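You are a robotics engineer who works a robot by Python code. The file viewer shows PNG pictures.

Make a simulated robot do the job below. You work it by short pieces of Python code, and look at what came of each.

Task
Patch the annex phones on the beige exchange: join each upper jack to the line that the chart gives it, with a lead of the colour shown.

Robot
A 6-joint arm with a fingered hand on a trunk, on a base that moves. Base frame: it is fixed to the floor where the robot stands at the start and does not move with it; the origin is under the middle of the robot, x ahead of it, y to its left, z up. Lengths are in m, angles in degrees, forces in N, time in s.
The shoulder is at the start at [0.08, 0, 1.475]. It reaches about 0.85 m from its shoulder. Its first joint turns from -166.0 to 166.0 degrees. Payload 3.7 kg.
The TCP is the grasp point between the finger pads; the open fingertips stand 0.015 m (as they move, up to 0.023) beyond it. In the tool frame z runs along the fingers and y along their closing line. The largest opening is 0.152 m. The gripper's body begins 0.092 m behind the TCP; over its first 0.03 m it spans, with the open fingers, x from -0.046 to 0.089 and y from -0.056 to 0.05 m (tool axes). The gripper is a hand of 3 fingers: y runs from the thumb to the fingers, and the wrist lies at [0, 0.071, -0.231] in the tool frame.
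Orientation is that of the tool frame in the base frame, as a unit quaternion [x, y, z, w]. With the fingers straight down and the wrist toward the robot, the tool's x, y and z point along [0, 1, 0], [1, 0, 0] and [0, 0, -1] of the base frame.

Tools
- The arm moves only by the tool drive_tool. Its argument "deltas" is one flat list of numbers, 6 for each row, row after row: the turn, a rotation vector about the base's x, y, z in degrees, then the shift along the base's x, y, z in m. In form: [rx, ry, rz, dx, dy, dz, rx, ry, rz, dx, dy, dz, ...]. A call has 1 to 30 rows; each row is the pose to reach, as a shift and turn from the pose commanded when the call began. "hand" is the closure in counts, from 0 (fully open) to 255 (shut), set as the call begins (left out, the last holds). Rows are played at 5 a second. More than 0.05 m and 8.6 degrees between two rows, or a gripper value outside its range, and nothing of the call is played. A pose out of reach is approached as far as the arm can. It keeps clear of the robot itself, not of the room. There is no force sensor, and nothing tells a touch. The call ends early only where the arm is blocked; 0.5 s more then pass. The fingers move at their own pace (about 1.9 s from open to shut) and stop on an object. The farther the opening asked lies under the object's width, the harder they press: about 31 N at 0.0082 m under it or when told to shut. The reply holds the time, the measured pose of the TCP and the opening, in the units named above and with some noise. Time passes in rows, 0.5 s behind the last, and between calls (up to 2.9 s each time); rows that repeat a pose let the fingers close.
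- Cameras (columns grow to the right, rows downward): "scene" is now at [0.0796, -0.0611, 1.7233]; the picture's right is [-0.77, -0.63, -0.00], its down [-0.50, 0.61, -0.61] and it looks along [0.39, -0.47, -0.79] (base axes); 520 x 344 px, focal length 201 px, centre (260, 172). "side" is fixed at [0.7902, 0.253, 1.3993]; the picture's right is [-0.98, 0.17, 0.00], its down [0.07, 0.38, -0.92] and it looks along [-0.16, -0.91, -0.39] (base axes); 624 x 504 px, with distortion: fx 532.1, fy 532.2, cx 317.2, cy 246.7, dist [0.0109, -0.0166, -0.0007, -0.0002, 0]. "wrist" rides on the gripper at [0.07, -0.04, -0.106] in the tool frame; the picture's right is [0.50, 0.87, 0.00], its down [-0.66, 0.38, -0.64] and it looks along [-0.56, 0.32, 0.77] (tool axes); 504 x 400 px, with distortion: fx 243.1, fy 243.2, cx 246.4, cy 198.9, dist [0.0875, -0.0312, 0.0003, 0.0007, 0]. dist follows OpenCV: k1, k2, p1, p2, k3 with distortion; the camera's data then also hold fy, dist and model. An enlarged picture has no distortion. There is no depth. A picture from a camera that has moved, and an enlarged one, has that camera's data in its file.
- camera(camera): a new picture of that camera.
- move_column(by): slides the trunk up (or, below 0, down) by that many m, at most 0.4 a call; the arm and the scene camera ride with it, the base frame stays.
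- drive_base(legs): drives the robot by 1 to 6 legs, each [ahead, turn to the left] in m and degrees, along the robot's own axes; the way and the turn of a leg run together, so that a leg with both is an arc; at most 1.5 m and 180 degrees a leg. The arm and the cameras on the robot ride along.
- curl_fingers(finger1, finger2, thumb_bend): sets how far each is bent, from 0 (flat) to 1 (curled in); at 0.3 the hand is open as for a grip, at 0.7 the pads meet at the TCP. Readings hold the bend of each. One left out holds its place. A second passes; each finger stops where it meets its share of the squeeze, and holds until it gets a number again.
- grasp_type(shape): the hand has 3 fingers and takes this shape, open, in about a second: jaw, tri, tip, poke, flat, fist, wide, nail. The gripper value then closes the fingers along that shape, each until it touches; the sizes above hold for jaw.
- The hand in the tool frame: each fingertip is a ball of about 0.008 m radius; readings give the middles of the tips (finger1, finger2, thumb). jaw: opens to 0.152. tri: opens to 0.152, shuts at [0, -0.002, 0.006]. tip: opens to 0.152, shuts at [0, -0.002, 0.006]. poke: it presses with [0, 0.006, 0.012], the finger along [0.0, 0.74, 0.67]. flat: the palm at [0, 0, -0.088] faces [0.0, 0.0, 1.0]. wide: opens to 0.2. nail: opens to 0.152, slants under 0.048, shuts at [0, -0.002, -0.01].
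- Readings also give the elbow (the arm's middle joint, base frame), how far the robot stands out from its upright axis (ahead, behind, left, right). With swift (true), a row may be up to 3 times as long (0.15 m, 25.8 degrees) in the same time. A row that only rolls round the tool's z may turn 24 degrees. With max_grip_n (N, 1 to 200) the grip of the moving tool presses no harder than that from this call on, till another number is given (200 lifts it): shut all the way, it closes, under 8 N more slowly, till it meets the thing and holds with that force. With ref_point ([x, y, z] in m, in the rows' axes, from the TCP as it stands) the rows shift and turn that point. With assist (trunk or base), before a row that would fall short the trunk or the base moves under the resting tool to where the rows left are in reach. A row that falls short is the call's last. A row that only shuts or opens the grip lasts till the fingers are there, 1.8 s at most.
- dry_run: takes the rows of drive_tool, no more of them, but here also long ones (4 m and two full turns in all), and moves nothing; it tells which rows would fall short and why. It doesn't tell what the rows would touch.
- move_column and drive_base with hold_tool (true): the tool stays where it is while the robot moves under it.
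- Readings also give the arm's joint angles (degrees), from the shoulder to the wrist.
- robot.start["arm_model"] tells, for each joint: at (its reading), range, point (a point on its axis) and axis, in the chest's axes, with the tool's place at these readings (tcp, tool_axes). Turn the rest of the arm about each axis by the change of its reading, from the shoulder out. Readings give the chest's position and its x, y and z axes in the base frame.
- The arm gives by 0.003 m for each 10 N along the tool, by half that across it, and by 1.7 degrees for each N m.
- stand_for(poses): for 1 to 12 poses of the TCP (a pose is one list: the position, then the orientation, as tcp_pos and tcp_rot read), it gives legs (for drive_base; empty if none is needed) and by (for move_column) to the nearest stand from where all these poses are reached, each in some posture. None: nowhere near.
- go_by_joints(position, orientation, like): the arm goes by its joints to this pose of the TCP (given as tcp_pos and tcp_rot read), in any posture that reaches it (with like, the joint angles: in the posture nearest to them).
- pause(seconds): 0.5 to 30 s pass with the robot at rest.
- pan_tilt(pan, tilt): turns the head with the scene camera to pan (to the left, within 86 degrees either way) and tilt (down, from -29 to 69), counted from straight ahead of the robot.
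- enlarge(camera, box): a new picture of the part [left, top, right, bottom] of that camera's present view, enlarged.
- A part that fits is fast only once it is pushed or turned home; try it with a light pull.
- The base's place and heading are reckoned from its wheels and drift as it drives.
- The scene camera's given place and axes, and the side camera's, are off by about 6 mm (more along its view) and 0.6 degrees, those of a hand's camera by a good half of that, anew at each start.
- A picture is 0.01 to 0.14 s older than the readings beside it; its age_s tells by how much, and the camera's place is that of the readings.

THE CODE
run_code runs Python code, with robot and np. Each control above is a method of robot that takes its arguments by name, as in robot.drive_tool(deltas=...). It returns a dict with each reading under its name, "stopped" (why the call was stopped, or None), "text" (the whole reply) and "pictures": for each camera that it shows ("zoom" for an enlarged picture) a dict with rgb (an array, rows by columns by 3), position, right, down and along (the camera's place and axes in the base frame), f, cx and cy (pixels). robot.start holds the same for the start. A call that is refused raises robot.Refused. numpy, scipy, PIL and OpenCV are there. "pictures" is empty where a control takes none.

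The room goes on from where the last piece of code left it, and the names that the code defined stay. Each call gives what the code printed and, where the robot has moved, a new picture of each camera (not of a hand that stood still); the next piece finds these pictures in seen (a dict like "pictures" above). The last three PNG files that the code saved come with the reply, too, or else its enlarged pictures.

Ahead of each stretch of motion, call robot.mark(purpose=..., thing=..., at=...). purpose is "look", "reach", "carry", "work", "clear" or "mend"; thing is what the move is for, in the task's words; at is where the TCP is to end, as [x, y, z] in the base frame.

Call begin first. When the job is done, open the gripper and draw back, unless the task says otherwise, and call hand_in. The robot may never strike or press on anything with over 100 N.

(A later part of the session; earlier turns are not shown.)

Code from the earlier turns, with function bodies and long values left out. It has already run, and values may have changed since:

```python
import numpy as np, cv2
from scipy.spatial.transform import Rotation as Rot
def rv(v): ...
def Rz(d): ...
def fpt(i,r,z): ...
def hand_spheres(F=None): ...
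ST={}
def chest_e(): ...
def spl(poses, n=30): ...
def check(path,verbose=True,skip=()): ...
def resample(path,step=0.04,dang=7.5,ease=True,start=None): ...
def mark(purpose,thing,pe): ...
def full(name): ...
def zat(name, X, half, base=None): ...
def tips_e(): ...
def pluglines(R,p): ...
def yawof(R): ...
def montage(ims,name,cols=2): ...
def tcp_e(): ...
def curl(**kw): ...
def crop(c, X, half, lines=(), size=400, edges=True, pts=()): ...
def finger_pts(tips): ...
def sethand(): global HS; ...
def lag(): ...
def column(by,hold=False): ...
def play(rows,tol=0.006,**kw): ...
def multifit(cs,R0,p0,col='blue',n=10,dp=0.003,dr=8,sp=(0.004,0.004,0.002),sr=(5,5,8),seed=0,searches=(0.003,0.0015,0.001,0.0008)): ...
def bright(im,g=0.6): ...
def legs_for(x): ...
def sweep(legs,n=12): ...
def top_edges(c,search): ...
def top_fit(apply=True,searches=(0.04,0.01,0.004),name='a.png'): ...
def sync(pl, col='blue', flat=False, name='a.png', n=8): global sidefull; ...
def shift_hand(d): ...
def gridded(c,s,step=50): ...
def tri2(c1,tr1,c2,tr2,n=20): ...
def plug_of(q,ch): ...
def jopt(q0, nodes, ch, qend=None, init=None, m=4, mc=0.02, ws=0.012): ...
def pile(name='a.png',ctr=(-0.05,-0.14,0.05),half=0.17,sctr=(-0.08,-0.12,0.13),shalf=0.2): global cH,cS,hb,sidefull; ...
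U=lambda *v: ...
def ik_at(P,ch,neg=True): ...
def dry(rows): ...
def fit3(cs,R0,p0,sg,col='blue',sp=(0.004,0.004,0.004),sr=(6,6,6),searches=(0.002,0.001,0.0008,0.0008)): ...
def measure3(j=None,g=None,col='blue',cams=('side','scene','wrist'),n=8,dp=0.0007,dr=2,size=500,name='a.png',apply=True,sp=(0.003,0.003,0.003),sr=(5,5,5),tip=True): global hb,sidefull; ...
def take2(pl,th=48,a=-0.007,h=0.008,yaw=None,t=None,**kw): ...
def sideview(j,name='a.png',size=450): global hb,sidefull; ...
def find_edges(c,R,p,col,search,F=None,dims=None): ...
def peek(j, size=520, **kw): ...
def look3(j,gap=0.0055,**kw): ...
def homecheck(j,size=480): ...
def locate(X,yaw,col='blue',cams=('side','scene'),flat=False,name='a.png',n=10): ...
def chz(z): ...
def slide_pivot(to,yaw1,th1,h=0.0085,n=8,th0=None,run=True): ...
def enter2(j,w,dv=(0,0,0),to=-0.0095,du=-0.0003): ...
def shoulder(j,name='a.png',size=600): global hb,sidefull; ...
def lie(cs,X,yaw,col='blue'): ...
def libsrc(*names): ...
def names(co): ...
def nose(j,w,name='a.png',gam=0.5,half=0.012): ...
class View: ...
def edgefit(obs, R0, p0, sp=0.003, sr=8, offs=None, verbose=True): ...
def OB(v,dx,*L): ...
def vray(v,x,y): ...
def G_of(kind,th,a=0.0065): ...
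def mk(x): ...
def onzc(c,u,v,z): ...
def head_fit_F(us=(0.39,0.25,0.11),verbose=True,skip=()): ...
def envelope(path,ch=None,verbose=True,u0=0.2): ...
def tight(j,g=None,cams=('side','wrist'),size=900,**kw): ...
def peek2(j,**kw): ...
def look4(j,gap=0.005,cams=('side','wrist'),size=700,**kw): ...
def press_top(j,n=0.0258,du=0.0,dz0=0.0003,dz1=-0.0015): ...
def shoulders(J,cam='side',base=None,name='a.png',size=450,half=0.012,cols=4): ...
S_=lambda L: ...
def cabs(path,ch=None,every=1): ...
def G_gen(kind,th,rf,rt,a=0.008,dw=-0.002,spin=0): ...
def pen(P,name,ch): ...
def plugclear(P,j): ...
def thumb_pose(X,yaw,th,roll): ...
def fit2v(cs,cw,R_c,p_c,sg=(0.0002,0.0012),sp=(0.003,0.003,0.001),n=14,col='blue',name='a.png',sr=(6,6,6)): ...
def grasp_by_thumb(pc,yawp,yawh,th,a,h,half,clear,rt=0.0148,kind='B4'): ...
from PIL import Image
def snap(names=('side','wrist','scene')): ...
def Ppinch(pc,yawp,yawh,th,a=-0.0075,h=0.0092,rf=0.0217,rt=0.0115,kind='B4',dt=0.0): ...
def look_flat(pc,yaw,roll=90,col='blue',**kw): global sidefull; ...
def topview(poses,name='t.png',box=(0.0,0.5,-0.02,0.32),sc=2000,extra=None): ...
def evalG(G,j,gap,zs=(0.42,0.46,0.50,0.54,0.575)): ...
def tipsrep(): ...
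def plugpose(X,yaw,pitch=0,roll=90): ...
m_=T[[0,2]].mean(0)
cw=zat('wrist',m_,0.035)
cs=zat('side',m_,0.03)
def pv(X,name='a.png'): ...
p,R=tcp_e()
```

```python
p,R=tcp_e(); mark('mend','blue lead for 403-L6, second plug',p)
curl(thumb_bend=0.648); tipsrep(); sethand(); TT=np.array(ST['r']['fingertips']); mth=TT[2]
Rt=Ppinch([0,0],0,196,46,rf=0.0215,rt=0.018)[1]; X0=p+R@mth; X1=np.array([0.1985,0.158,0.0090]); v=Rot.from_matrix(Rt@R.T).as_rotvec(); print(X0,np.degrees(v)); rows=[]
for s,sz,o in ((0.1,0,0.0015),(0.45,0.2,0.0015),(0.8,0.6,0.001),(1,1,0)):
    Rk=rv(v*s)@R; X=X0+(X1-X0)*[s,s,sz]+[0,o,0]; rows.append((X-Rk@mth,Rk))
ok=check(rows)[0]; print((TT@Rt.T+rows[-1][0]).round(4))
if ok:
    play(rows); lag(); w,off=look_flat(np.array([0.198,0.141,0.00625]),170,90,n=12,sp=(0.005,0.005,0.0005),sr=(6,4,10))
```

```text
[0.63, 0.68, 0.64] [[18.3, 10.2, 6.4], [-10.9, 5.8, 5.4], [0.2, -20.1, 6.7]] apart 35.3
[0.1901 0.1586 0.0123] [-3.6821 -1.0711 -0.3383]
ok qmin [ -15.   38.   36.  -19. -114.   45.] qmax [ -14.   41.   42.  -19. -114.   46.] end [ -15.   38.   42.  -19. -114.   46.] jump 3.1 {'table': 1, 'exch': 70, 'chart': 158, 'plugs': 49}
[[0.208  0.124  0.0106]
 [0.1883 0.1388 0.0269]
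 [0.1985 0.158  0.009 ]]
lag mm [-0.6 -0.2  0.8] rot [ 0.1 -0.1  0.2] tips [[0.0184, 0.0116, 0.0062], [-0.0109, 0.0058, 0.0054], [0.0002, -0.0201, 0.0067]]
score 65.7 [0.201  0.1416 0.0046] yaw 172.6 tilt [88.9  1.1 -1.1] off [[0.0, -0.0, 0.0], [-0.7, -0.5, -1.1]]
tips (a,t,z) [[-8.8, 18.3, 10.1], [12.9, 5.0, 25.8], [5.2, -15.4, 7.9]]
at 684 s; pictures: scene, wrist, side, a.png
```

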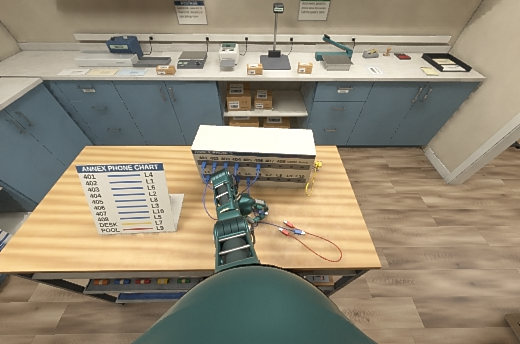

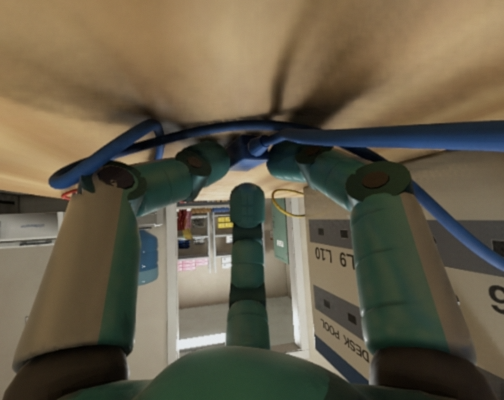

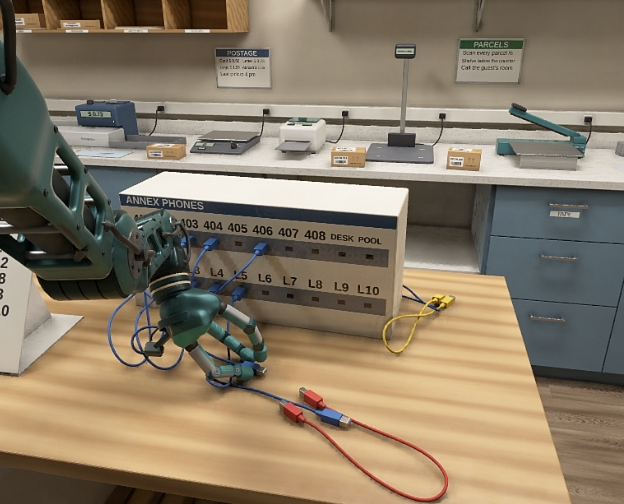

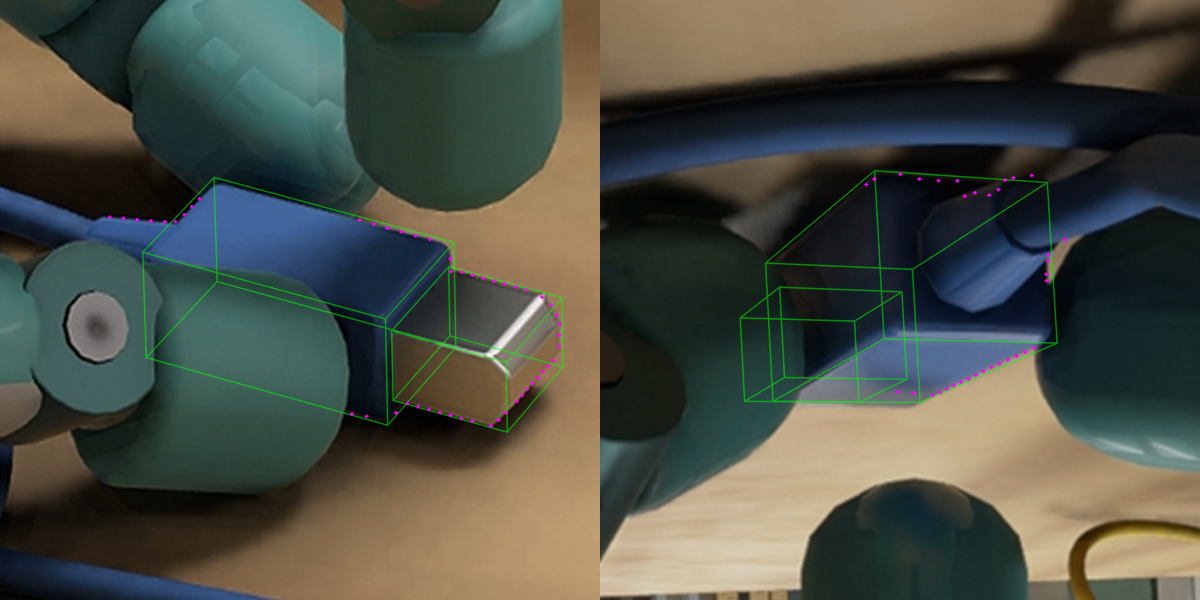

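```python
dz=0.00625-w[1][2]; shift_hand(off+[0,0,dz*0.8]); pc=w[1]*[1,1,0]+[0,0,0.00625]; yp=yawof(w[0]); Rp=Rz(yp)
p,R=tcp_e(); TT=np.array(ST['r']['fingertips']); mth=TT[2]; X0=p+R@mth; print(X0)
T2=TT.copy(); T2[0]=fpt(0,0.0245,0.007)
for yh in (204,208,212):
    Rt=Ppinch([0,0],0,yh,46,rf=0.0235,rt=0.020)[1]; P=(X0*[1,1,0]+[0,0,0.0088]-Rt@mth,Rt)
    print(yh,((T2@Rt.T+P[0]-pc*[1,1,0])@Rp*1e3).round(1).tolist(),[None if ik_at(P,chz(z)) is None else ik_at(P,chz(z))[[2,4]].round().tolist() for z in (0.534,0.545,0.555,0.565,0.575)],cabs([P]))
print([None if ik_at((p,R),chz(z)) is None else ik_at((p,R),chz(z))[[2,4]].round().tolist() for z in (0.534,0.545,0.555,0.565,0.575)],chest_e()[1])
```

```text
[0.1978 0.1575 0.0092]
204 [[-15.2, 17.3, 8.8], [9.9, 6.0, 26.7], [5.2, -15.4, 8.8]] [[52.0, -116.0], [48.0, -113.0], [44.0, -110.0], [40.0, -107.0], [34.0, -103.0]] {'D': -9, 'C': 14, 'E': -3, 'F': 9, 'B': 8}
208 [[-17.5, 15.8, 8.8], [8.4, 6.2, 26.7], [5.2, -15.4, 8.8]] [[57.0, -116.0], [53.0, -113.0], [50.0, -111.0], [46.0, -108.0], [41.0, -105.0]] {'D': -6, 'C': 15, 'E': -4, 'F': 11, 'B': 10}
212 [[-19.6, 14.2, 8.8], [6.8, 6.4, 26.7], [5.2, -15.4, 8.8]] [[61.0, -116.0], [58.0, -114.0], [54.0, -111.0], [51.0, -109.0], [47.0, -106.0]] {'D': -1, 'C': 16, 'E': -4, 'F': 13, 'B': 13}
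[[42.0, -114.0], [37.0, -110.0], [30.0, -106.0], [19.0, -99.0], None] [0.1917 0.6735 0.5328]
at 684 s; pictures: none, as the robot has not moved
```

```python
Rt=Ppinch([0,0],0,210,46,rf=0.0228,rt=0.020)[1]; X1=X0*[1,1,0]+[0,0,0.0088]
mark('reach','blue lead for 403-L6, second plug',X1-Rt@mth)
column(0.018,True); curl(finger1=0.62); tipsrep(); sethand()
v=Rot.from_matrix(Rt@R.T).as_rotvec(); rows=[((X0+(X1-X0)*s)-rv(v*s)@R@mth,rv(v*s)@R) for s in (0.2,0.5,0.8,1)]
if check(rows)[0]:
    play(rows); lag(); w,off=look_flat(pc,yp,90,n=8,sp=(0.004,0.004,0.0005),sr=(6,4,10))
```

```text
[0.62, 0.68, 0.63] [[19.4, 11.4, 6.0], [-10.9, 5.8, 5.4], [0.2, -20.1, 6.7]] apart 36.9
ok qmin [ -17.   30.   38.  -26. -112.   32.] qmax [ -15.   39.   53.  -20. -109.   45.] end [ -17.   30.   53.  -26. -112.   32.] jump 6.4 {'table': 1, 'exch': 86, 'chart': 155, 'plugs': 62}
lag mm [ 1.3  1.4 -0.8] rot [ 0.  -0.3  0.3] tips [[0.0199, 0.0119, 0.0058], [-0.0109, 0.0058, 0.0054], [0.0002, -0.0201, 0.0067]]
score 75.0 [0.2047 0.1429 0.0047] yaw 175.7 tilt [89.9 -0.1  0.1] off [[-0.1, -0.0, 0.0], [1.7, 1.6, -1.2]]
tips (a,t,z) [[-15.5, 14.7, 8.9], [9.8, 5.8, 25.4], [6.4, -15.8, 7.6]]
at 688 s; pictures: scene, wrist, side, a.png
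```

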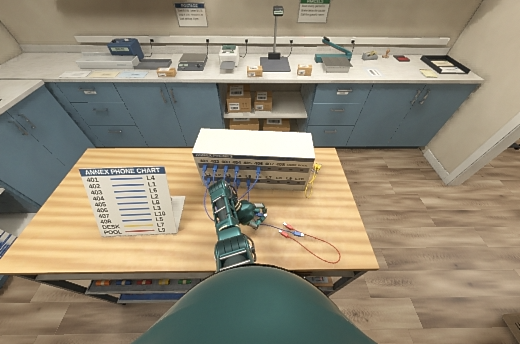

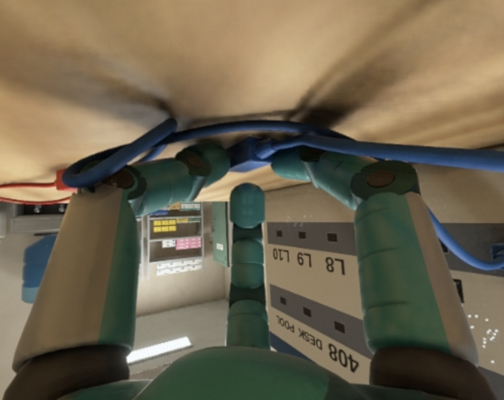

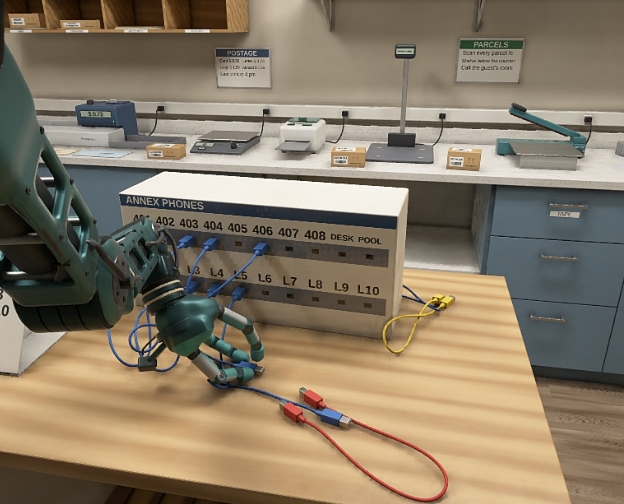

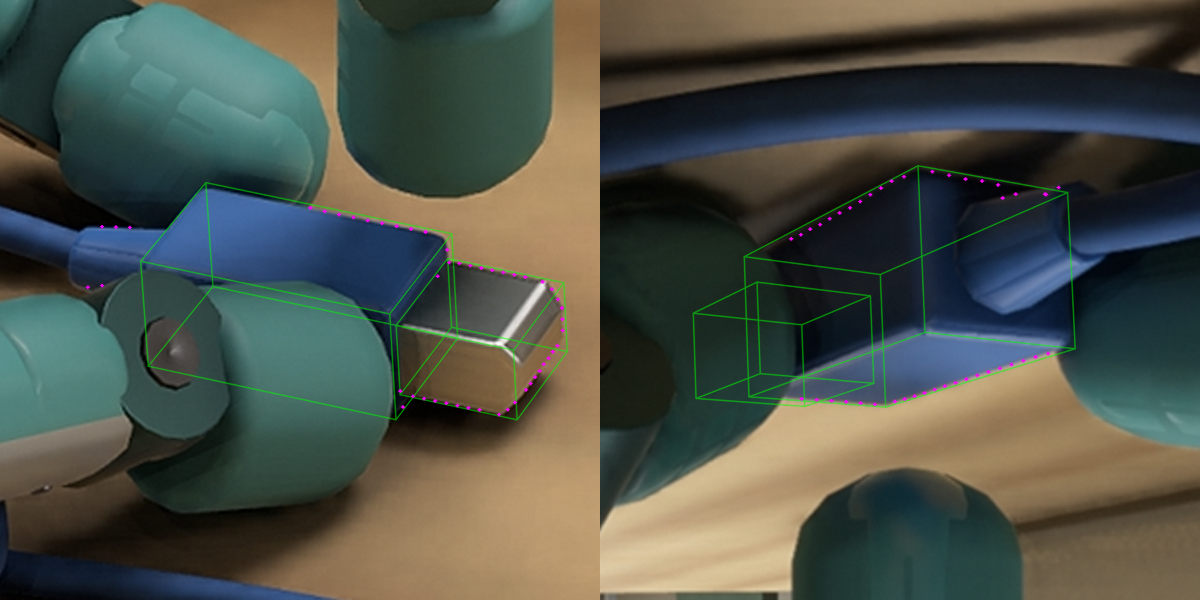

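```python
p,R=tcp_e(); ax=Rz(210)@[1,0,0]; X=p+R@mth; R2=rv(-ax*np.radians(2.2))@R
rows=[(X-[0,0,0.0006]-R2@mth,R2)]
if check(rows)[0]:
    play(rows); curl(finger1=0.648); tipsrep(); sethand()
    w,off=look_flat(w[1]+[-0.002,0.001,0.001],186,92,n=14,sp=(0.004,0.004,0.001),sr=(10,5,10))
```

```text
ok qmin [ -17.   33.   48.  -26. -112.   32.] qmax [ -17.   33.   48.  -26. -112.   32.] end [ -17.   33.   48.  -26. -112.   32.] jump 5.7 {'table': 0, 'exch': 109, 'chart': 151, 'plugs': 81}
[0.63, 0.68, 0.66] [[20.6, 10.9, 6.4], [-10.9, 5.8, 5.4], [0.5, -17.2, 5.6]] apart 34.6
score 56.8 [0.2069 0.145  0.0064] yaw -175.8 tilt [93.7 -1.1  1.1] off [[0.0, -0.0, 0.0], [-1.8, -1.1, -1.1]]
tips (a,t,z) [[-7.2, 20.7, 5.7], [16.2, 9.3, 24.2], [8.9, -9.8, 8.7]]
at 692 s; pictures: scene, wrist, side, a.png
```

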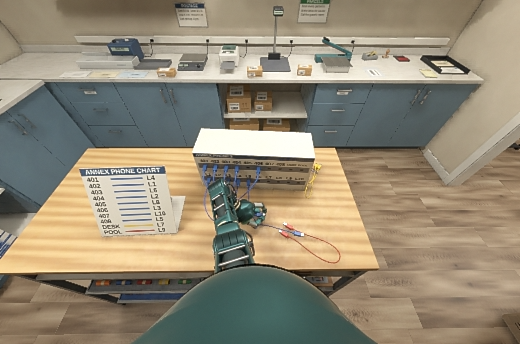

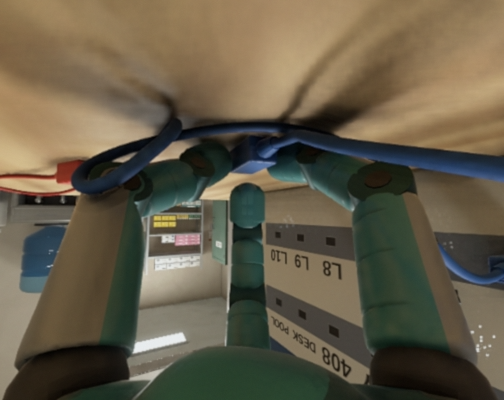

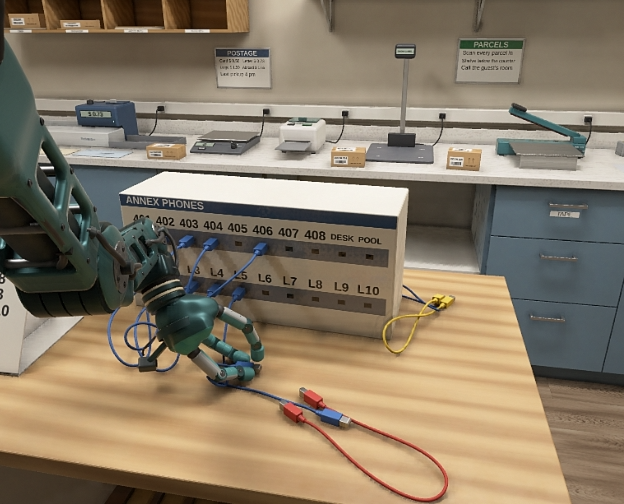

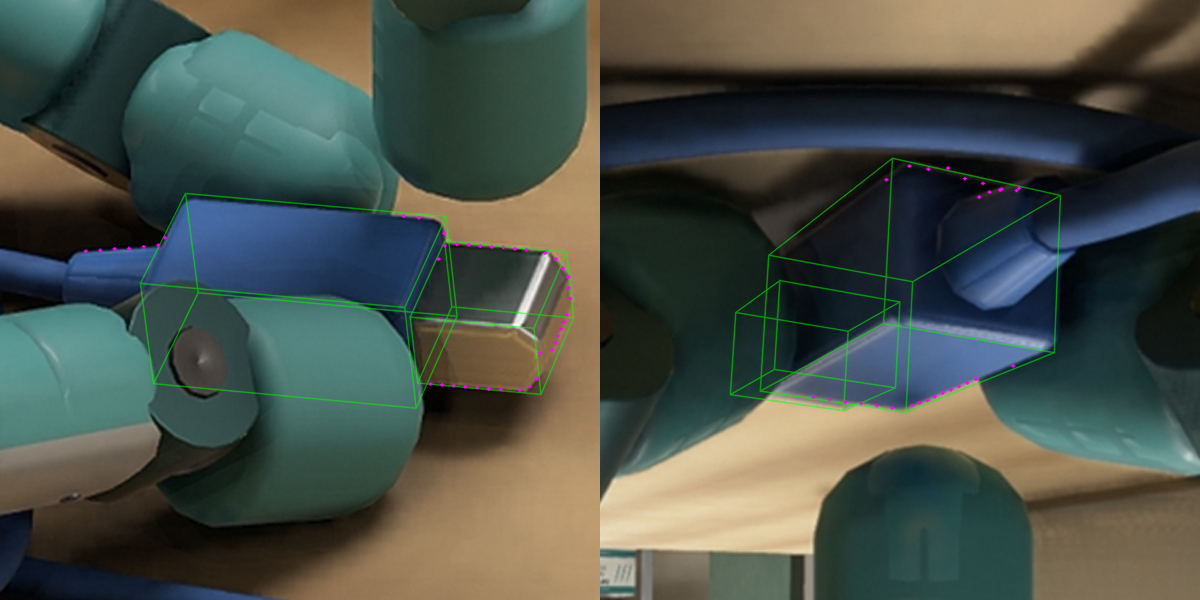

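```python
mark('mend','blue lead for 403-L6, second plug',tcp_e()[0])
curl(finger1=0.628); tipsrep()
curl(thumb_bend=0.695); tipsrep(); sethand()
p,R=tcp_e(); m_=tips_e()[[0,2]].mean(0); pv(m_-[0,0,0.003])
mt=np.array(ST['r']['fingertips'])[[0,2]].mean(0)
rows=[(m_+d-Rz(a_)@R@mt,Rz(a_)@R) for d,a_ in (([-0.003,0,0.002],0),([-0.014,-0.002,0.004],-1),([-0.034,-0.006,0.006],-5),([-0.058,-0.010,0.006],-11),([-0.082,-0.014,0.005],-17),([-0.100,-0.016,0.003],-22),([-0.108,-0.017,0.001],-24))]
for z in (0.53,0.55,0.575): print(z,[None if ik_at(P,chz(z)) is None else ik_at(P,chz(z))[[2,4]].round().tolist() for P in rows])
print(cabs(rows),chest_e()[1])
```

```text
[0.64, 0.68, 0.64] [[15.4, 8.9, 8.8], [-10.9, 5.8, 5.4], [-0.1, -19.7, 6.2]] apart 32.6
[0.63, 0.68, 0.66] [[19.3, 10.9, 5.9], [-10.9, 5.8, 5.4], [0.3, -14.3, 4.8]] apart 31.6
0.53 [[57.0, -118.0], [57.0, -118.0], [54.0, -117.0], [47.0, -116.0], [38.0, -112.0], [23.0, -106.0], None]
0.55 [[50.0, -113.0], [51.0, -113.0], [47.0, -112.0], [39.0, -110.0], [23.0, -103.0], None, None]
0.575 [[40.0, -106.0], [40.0, -106.0], [35.0, -104.0], [16.0, -96.0], None, None, None]
{'D': -4, 'C': 16, 'E': -6, 'F': 1, 'B': 11} [0.1927 0.673  0.5507]
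at 697 s; pictures: scene, wrist, side, a.png
```

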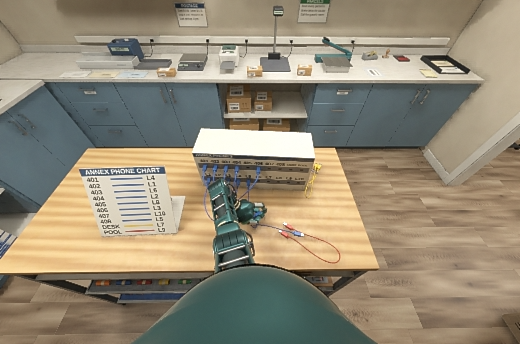

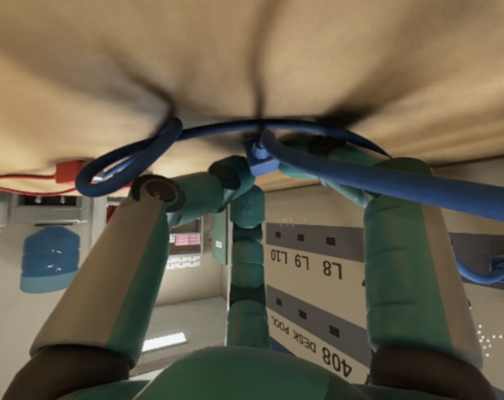

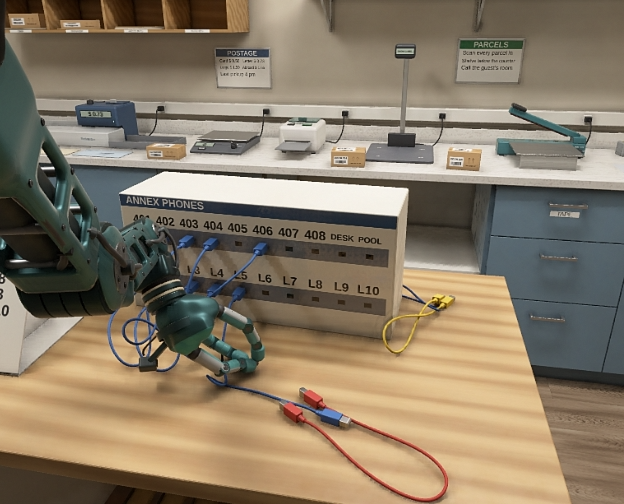

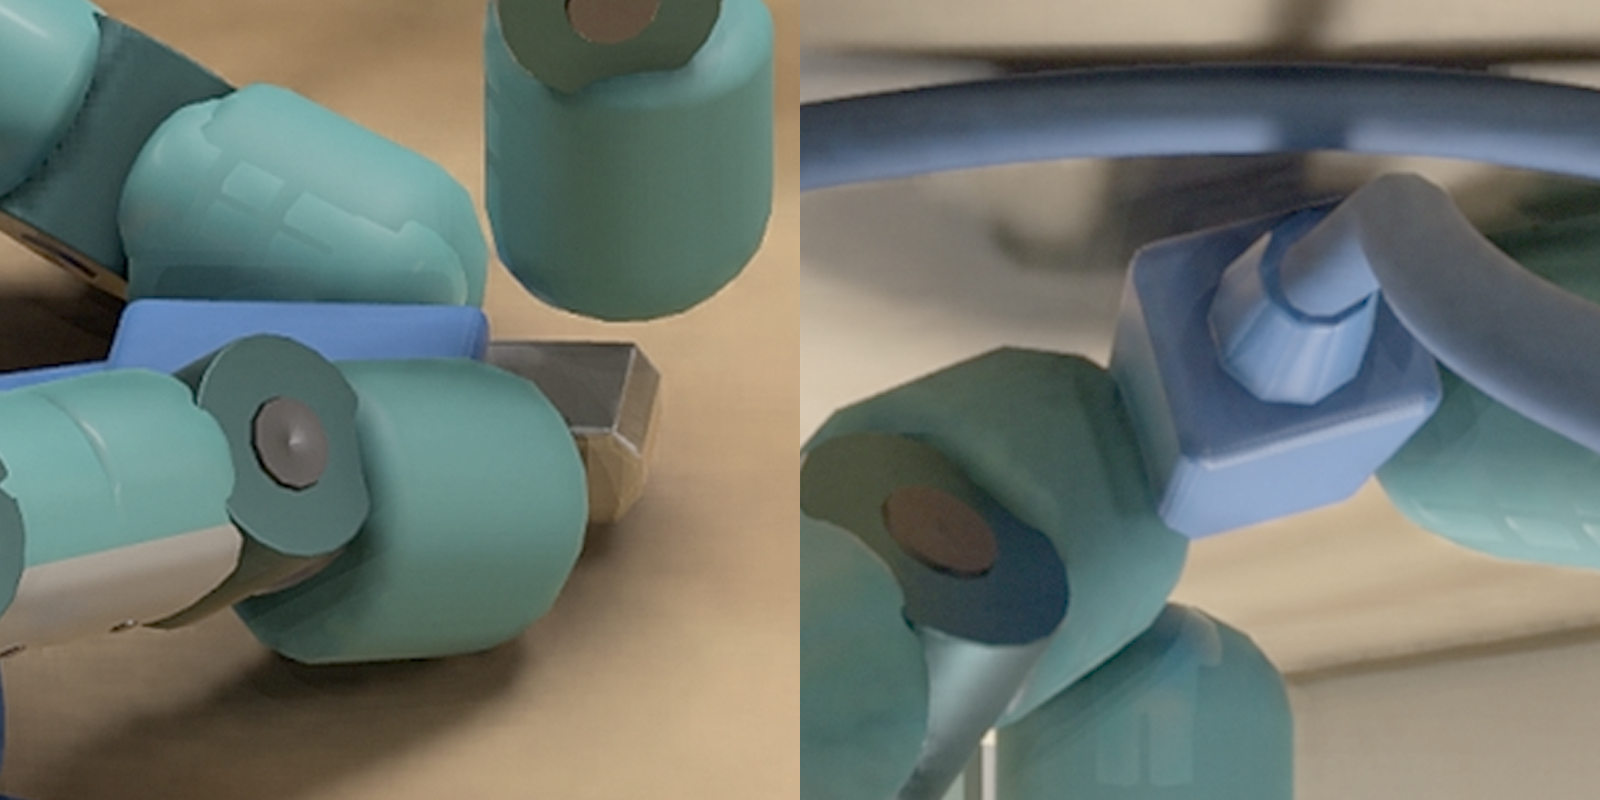

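```python
rows=[(m_+d-Rz(a_)@R@mt,Rz(a_)@R) for d,a_ in (([-0.003,0,0.002],-1),([-0.014,0.0,0.004],-4),([-0.034,-0.002,0.006],-8),([-0.058,-0.004,0.006],-12),([-0.082,-0.005,0.005],-16),([-0.100,-0.006,0.004],-18),([-0.106,-0.006,0.003],-18))]
for z in (0.53,0.54,0.55): print(z,[None if ik_at(P,chz(z)) is None else ik_at(P,chz(z))[[2,4]].round().tolist() for P in rows])
print(cabs(rows),m_)
```

```text
0.53 [[56.0, -118.0], [55.0, -118.0], [52.0, -118.0], [49.0, -117.0], [45.0, -115.0], [43.0, -114.0], [43.0, -114.0]]
0.54 [[53.0, -115.0], [51.0, -116.0], [49.0, -115.0], [46.0, -114.0], [41.0, -112.0], [38.0, -111.0], [38.0, -111.0]]
0.55 [[49.0, -113.0], [48.0, -113.0], [45.0, -113.0], [41.0, -111.0], [36.0, -109.0], [33.0, -107.0], [33.0, -107.0]]
{'D': -6, 'C': 16, 'E': -6, 'F': 2, 'B': 11} [0.2082 0.1396 0.0098]
at 697 s; pictures: none, as the robot has not moved
```

```python
if check(rows)[0]:
    mark('mend','blue lead for 403-L6, second plug',rows[-1][0]); play(rows); lag(); tipsrep(); sethand()
def views2(X,half=0.14,g=0.8):
    c=zat('side',X,half); Image.fromarray(bright(c.rgb,g)).resize((1300,int(1300*c.rgb.shape[0]/c.rgb.shape[1])),Image.LANCZOS).save('a.png')
    c2=zat('scene',X,half*1.15); Image.fromarray(bright(c2.rgb,g)).resize((1200,int(1200*c2.rgb.shape[0]/c2.rgb.shape[1])),Image.LANCZOS).save('b.png'); return c,c2
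c1,c2=views2(np.array([0.25,0.13,0.06]),0.15); snap(('wrist',))
```

```text
ok qmin [ -17.   33.   32.  -26. -113.   32.] qmax [  -3.   41.   49.  -23. -107.   40.] end [  -3.   41.   32.  -23. -107.   39.] jump 5.3 {'table': 2, 'exch': 56, 'chart': 154, 'plugs': 38}
lag mm [ 1.  -0.3  0.1] rot [-0.1  0.1  0.3] tips [[0.0199, 0.0119, 0.0059], [-0.0109, 0.0058, 0.0054], [-0.0003, -0.011, 0.0069]]
[0.62, 0.68, 0.7] [[19.9, 11.9, 5.9], [-10.9, 5.8, 5.4], [-0.3, -11.0, 6.9]] apart 30.6
at 699 s; pictures: scene, wrist, side, a.png, b.png, wrist.png
```

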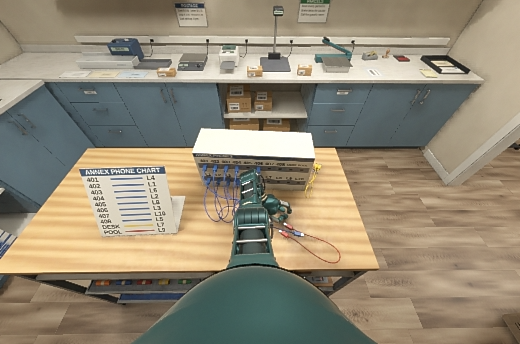

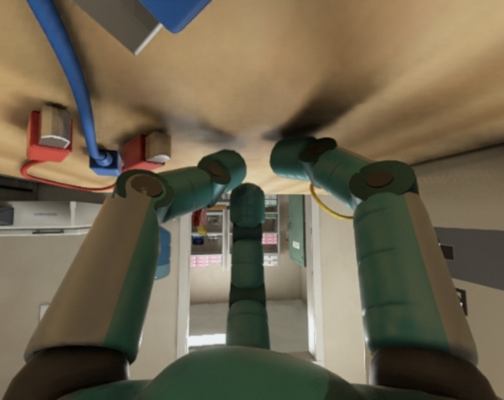

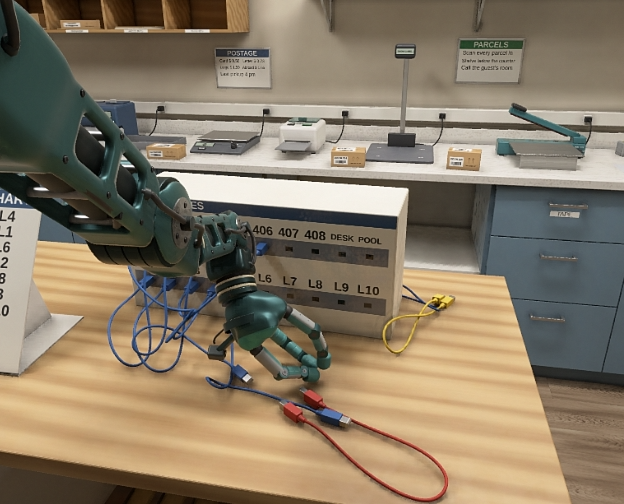

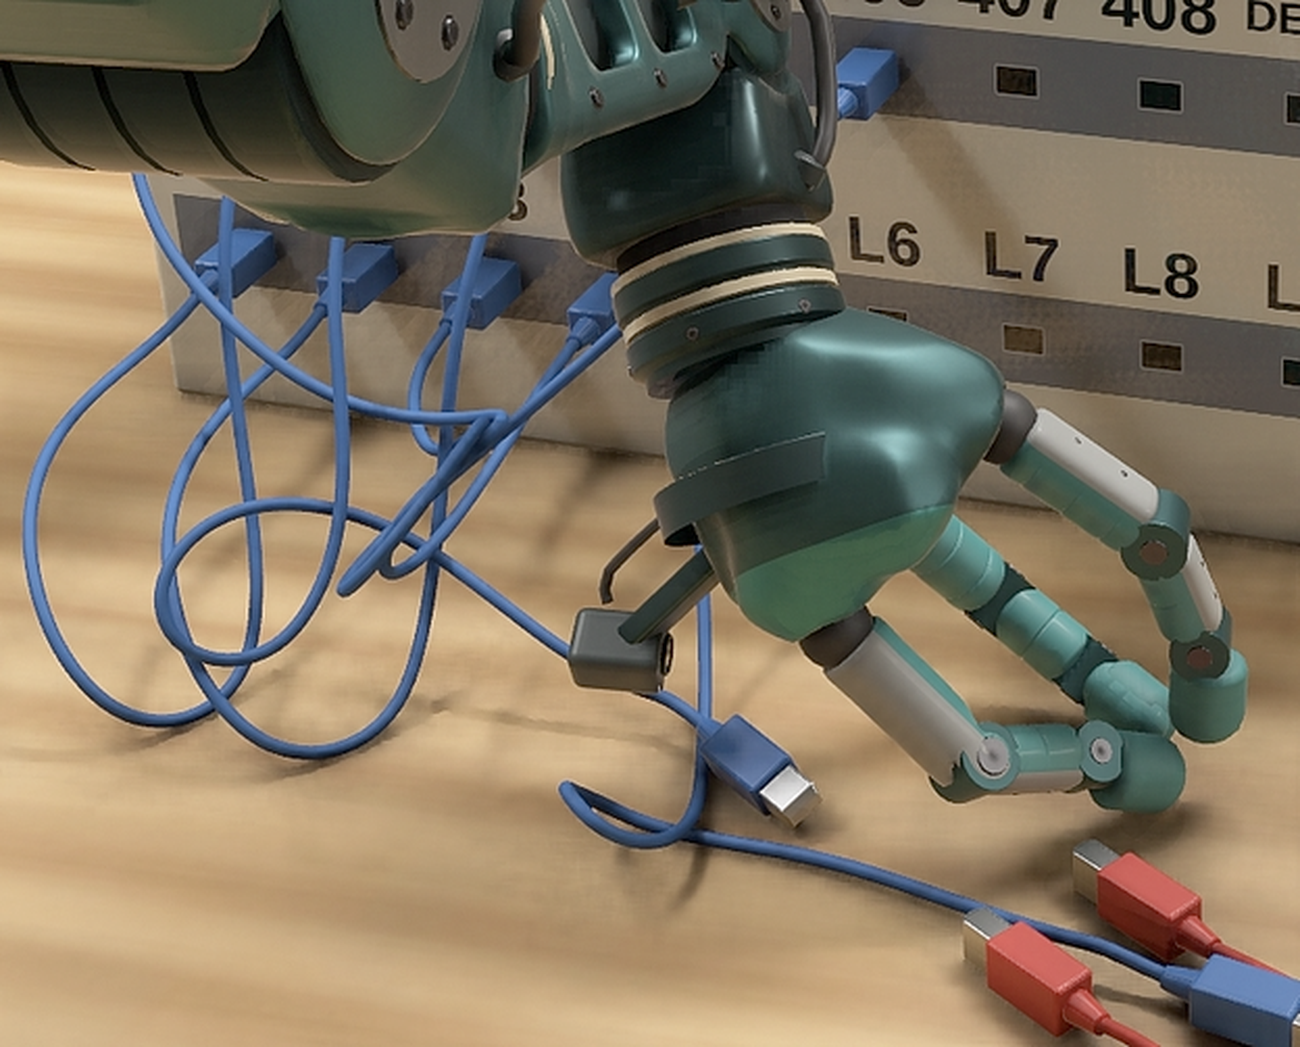

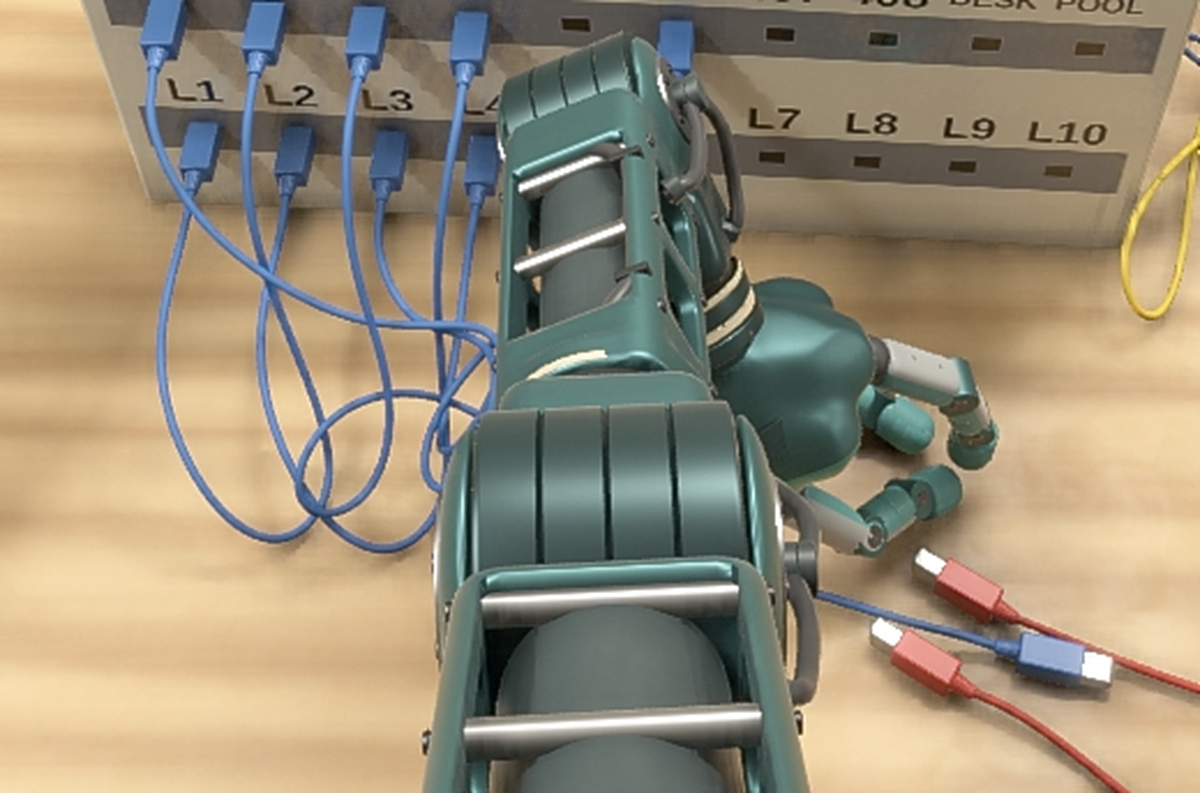

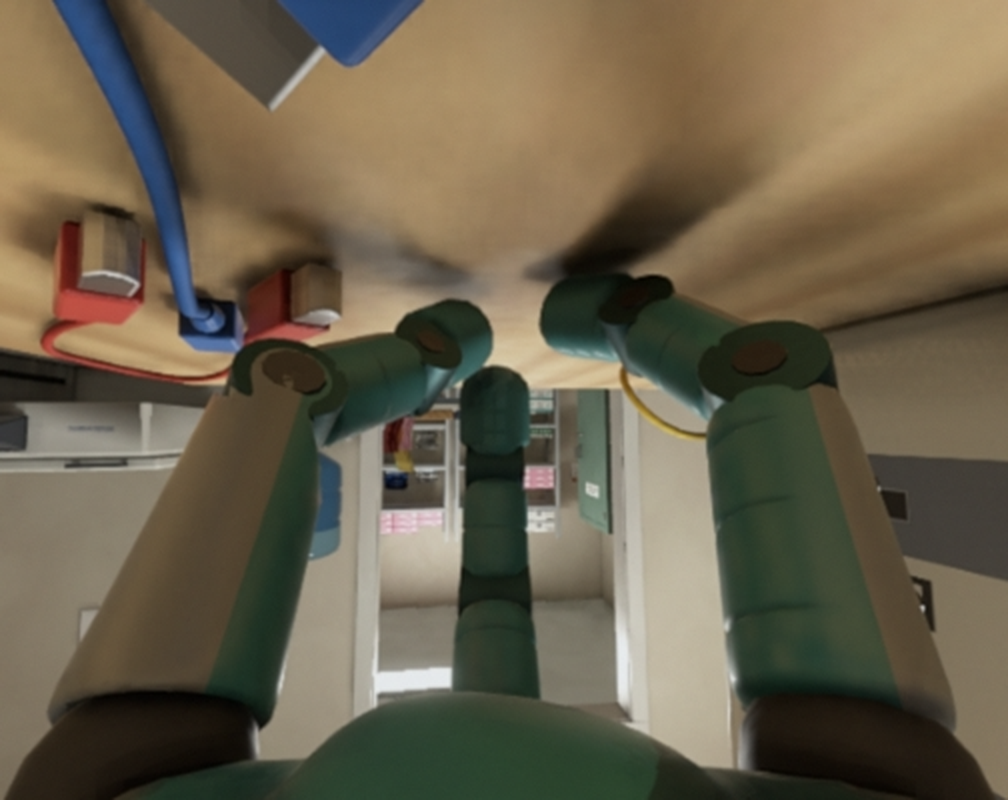

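```python
X=onzc(c1,748*c1.rgb.shape[1]/1300,765*c1.rgb.shape[1]/1300,0.007) if False else None
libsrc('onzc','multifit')
o,d=c1.ray(748*c1.rgb.shape[1]/1300,762*c1.rgb.shape[1]/1300); X=o+d*(0.007-o[2])/d[2]; print(X)
sidefull=full('side'); cs=zat('side',X,0.03,sidefull)
best=None
for r0 in (90,110,0):
    ws=multifit([cs],Rz(142)@rv([np.radians(r0),0,0]),X,col='blue',sp=(0.005,0.005,0.0005),sr=(12,6,10),n=10,dp=0.0015,dr=4)
    print(r0,ws[1],yawof(ws[0]),Rot.from_matrix(Rz(yawof(ws[0])).T@ws[0]).as_rotvec(degrees=True).round(1),ST['score']); 
    if best is None or ST['score']>best[0]: best=(ST['score'],ws,crop(cs,ws[1],0.035,pluglines(*ws),size=800))
ws=best[1]; Image.fromarray(best[2]).save('a.png')
```

```text
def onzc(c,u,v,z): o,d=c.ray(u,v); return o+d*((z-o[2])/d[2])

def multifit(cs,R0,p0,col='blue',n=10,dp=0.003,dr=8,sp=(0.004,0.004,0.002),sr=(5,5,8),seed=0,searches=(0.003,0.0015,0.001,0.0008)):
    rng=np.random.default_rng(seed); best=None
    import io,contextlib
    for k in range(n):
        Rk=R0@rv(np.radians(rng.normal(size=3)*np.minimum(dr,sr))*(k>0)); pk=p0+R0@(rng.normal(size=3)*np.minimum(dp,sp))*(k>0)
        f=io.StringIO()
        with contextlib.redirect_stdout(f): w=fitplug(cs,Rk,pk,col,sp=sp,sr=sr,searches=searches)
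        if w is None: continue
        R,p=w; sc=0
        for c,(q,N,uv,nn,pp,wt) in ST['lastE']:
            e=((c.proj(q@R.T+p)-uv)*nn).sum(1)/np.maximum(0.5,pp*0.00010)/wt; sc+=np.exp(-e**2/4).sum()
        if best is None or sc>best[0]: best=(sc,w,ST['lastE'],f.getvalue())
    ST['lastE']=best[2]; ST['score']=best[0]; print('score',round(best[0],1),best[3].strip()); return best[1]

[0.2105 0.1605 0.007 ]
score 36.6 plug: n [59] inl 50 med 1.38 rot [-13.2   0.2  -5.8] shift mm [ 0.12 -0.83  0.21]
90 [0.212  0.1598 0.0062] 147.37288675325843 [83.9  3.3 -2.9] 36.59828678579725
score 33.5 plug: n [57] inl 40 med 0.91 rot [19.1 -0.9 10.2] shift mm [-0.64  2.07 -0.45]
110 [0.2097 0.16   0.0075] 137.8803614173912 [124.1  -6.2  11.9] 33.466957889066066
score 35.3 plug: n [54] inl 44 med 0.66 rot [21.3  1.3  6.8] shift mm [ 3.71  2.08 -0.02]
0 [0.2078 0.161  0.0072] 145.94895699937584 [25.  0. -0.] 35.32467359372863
at 699 s; pictures: a.png
```

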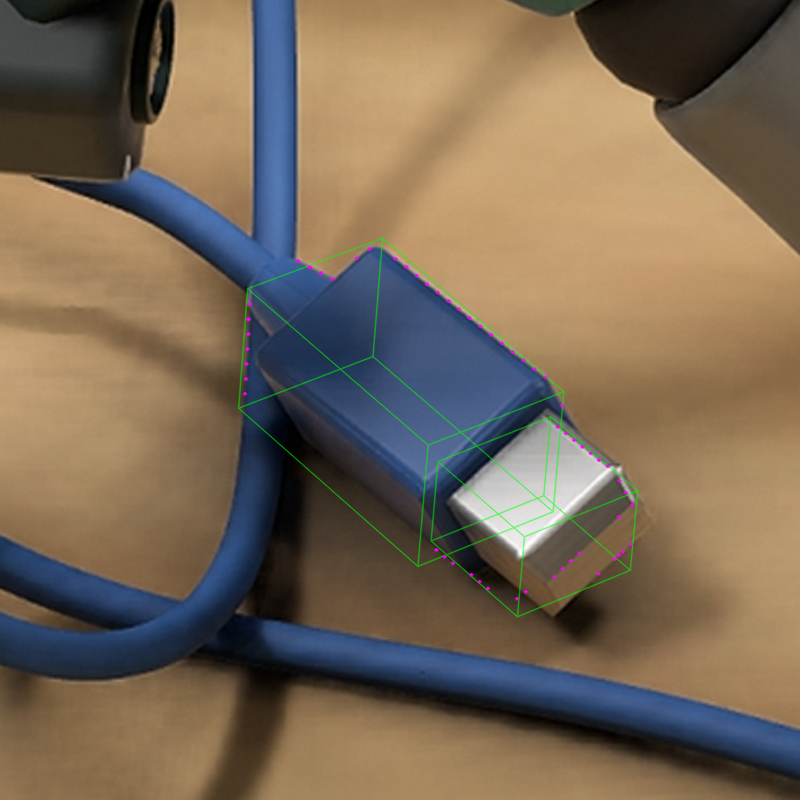

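```python
mth=np.array([0.0,-0.0185,0.0065])
def thp(X,yaw,th,roll,rf=0.0215,rt=0.018):
    R=rv(Rz(yaw)@[np.radians(roll),0,0])@Ppinch([0,0],0,yaw,th,rf=rf,rt=rt)[1]; return (np.array(X,float)-R@mth,R)
TT=np.array([fpt(0,0.0232,0.006),fpt(1,0.0123,0.0055),mth]); HS=hand_spheres(finger_pts(TT))
p,R=tcp_e()
key=[(p+[0.002,0.012,0.022],Rz(8)@R),thp([0.16,0.185,0.045],210,42,12),thp([0.207,0.192,0.034],208,42,24),thp([0.2135,0.185,0.013],206,43,25),thp([0.2115,0.179,0.0095],205,43,25)]
path=spl(key,8)
sweep_=[thp([0.2115-0.0165*s,0.179-0.0235*s+0.002*np.sin(np.pi*s),0.0095],205-8*s,43+2*s,25-5*s) for s in (0.2,0.4,0.6,0.8,1)]
for z in (0.53,0.55,0.575): print(z,[None if ik_at(P,chz(z)) is None else ik_at(P,chz(z))[[2,4]].round().tolist() for P in key+sweep_[1::3]])
print(check(path+sweep_)[0]); 
for P in path[::5]+sweep_: print(cabs([P]),(TT@P[1].T+P[0])[[0,2]].round(3).tolist(),(P[0]+P[1]@[0.07,-0.04,-0.106]).round(3))
```

```text
0.53 [[64.0, -122.0], [95.0, -123.0], [101.0, -115.0], [95.0, -110.0], [93.0, -109.0], [88.0, -110.0], [78.0, -111.0]]
0.55 [[59.0, -118.0], [92.0, -119.0], [98.0, -111.0], [91.0, -106.0], [89.0, -105.0], [84.0, -106.0], [73.0, -107.0]]
0.575 [[51.0, -112.0], [87.0, -114.0], [93.0, -106.0], [86.0, -101.0], [83.0, -100.0], [78.0, -101.0], [67.0, -101.0]]
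LIMIT qmin [ -17.    8.   37.  -30. -120.   17.] qmax [  -3.   39.   98.  -17. -105.   46.] end [ -14.   20.   73.  -18. -106.   46.] jump 5.6 {'table': 0, 'exch': 60, 'chart': 194, 'plugs': 44}
False
{'D': 21, 'C': 62, 'E': 22, 'F': 10, 'B': 53} [[0.107, 0.119, 0.014], [0.097, 0.154, 0.016]] [0.228 0.166 0.042]
{'D': 45, 'C': 72, 'E': 32, 'F': 34, 'B': 73} [[0.11, 0.129, 0.031], [0.097, 0.163, 0.032]] [0.226 0.188 0.059]
{'D': 52, 'C': 80, 'E': 33, 'F': 51, 'B': 78} [[0.12, 0.138, 0.039], [0.105, 0.17, 0.039]] [0.231 0.206 0.069]
{'D': 47, 'C': 84, 'E': 33, 'F': 58, 'B': 79} [[0.144, 0.146, 0.047], [0.126, 0.177, 0.044]] [0.247 0.223 0.078]
{'D': 45, 'C': 83, 'E': 33, 'F': 49, 'B': 80} [[0.17, 0.153, 0.052], [0.152, 0.183, 0.045]] [0.268 0.237 0.084]
{'D': 43, 'C': 66, 'E': 32, 'F': 41, 'B': 67} [[0.193, 0.158, 0.054], [0.175, 0.188, 0.043]] [0.29  0.245 0.084]
{'D': 29, 'C': 51, 'E': 23, 'F': 30, 'B': 50} [[0.217, 0.163, 0.052], [0.2, 0.192, 0.038]] [0.313 0.25  0.079]
{'D': 14, 'C': 37, 'E': 6, 'F': 15, 'B': 36} [[0.227, 0.161, 0.039], [0.211, 0.19, 0.024]] [0.326 0.247 0.063]
{'D': 12, 'C': 30, 'E': -2, 'F': 9, 'B': 32} [[0.222, 0.146, 0.025], [0.208, 0.175, 0.009]] [0.327 0.224 0.048]
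{'D': 13, 'C': 31, 'E': -2, 'F': 11, 'B': 28} [[0.218, 0.141, 0.024], [0.205, 0.172, 0.01]] [0.326 0.216 0.047]
{'D': 6, 'C': 32, 'E': -1, 'F': 9, 'B': 25} [[0.214, 0.136, 0.023], [0.202, 0.167, 0.009]] [0.324 0.207 0.046]
{'D': -2, 'C': 31, 'E': 1, 'F': 9, 'B': 22} [[0.21, 0.13, 0.023], [0.198, 0.161, 0.009]] [0.323 0.197 0.045]
{'D': -7, 'C': 20, 'E': 2, 'F': 11, 'B': 12} [[0.206, 0.123, 0.022], [0.195, 0.156, 0.01]] [0.321 0.187 0.044]
at 699 s; pictures: none, as the robot has not moved
```

```python
key=[(p+[0.002,0.010,0.02],rv(Rz(192)@[np.radians(4),0,0])@R),thp([0.16,0.182,0.042],197,48,17),thp([0.207,0.192,0.032],204,45,25),thp([0.2135,0.185,0.013],205,44,25),thp([0.2115,0.179,0.0095],205,43,25)]
path=spl(key,8); ok=check(path+sweep_)[0]; print(cabs(path))
if ok:
    mark('reach','blue lead for 403-L6, second plug',sweep_[-1][0])
    curl(finger1=0.626,thumb_bend=0.655); tipsrep(); sethand()
    play(resample(path,0.03,7.5)); lag()
    w,off=look_flat(np.array([0.208,0.161,0.009]),150,115,n=14,sp=(0.004,0.004,0.002),sr=(15,8,8)); snap(('wrist',))
```

```text
LIMIT qmin [ -18.    9.   38.  -24. -118.   35.] qmax [  -3.   39.   95.  -17. -105.   46.] end [ -14.   20.   73.  -18. -106.   46.] jump 6.2 {'table': 0, 'exch': 60, 'chart': 194, 'plugs': 44}
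{'D': 8, 'C': 28, 'E': -3, 'F': 6, 'B': 31}
at 699 s; pictures: none, as the robot has not moved
```

```python
mark('reach','blue lead for 403-L6, second plug',sweep_[-1][0])
column(0.022); p,R=tcp_e()
path=spl([(p+[0.008,0.014,0.004],rv(Rz(192)@[np.radians(5),0,0])@R)]+key[1:],8); ok=check(path+sweep_)[0]; print(cabs(path))
if ok:
    curl(finger1=0.626,thumb_bend=0.655); tipsrep(); sethand()
    play(resample(path,0.03,7.5)); lag()
    w,off=look_flat(np.array([0.208,0.161,0.009]),150,115,n=14,sp=(0.004,0.004,0.002),sr=(15,8,8)); snap(('wrist',))
```

```text
ok qmin [ -18.    9.   37.  -23. -114.   37.] qmax [  -3.   39.   90.  -17. -100.   48.] end [ -14.   21.   67.  -18. -101.   48.] jump 5.2 {'table': 0, 'exch': 62, 'chart': 194, 'plugs': 58}
{'D': 8, 'C': 28, 'E': -3, 'F': 6, 'B': 30}
[0.62, 0.68, 0.66] [[19.9, 11.9, 5.9], [-10.9, 5.8, 5.4], [-0.5, -17.8, 7.1]] apart 36.1
lag mm [1.  1.2 0.5] rot [-0.4 -0.3  0.1] tips [[0.0199, 0.0119, 0.0059], [-0.0109, 0.0058, 0.0054], [-0.0007, -0.0169, 0.0063]]
score 67.6 [0.2056 0.1559 0.0065] yaw 148.2 tilt [102.   -0.4   0.4] off [[-0.0, 0.0, -0.0], [0.7, 1.2, 0.5]]
tips (a,t,z) [[-20.6, -7.1, 26.0], [10.5, -7.8, 30.8], [7.4, -23.1, 11.4]]
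at 703 s; pictures: scene, wrist, side, a.png, wrist.png
```

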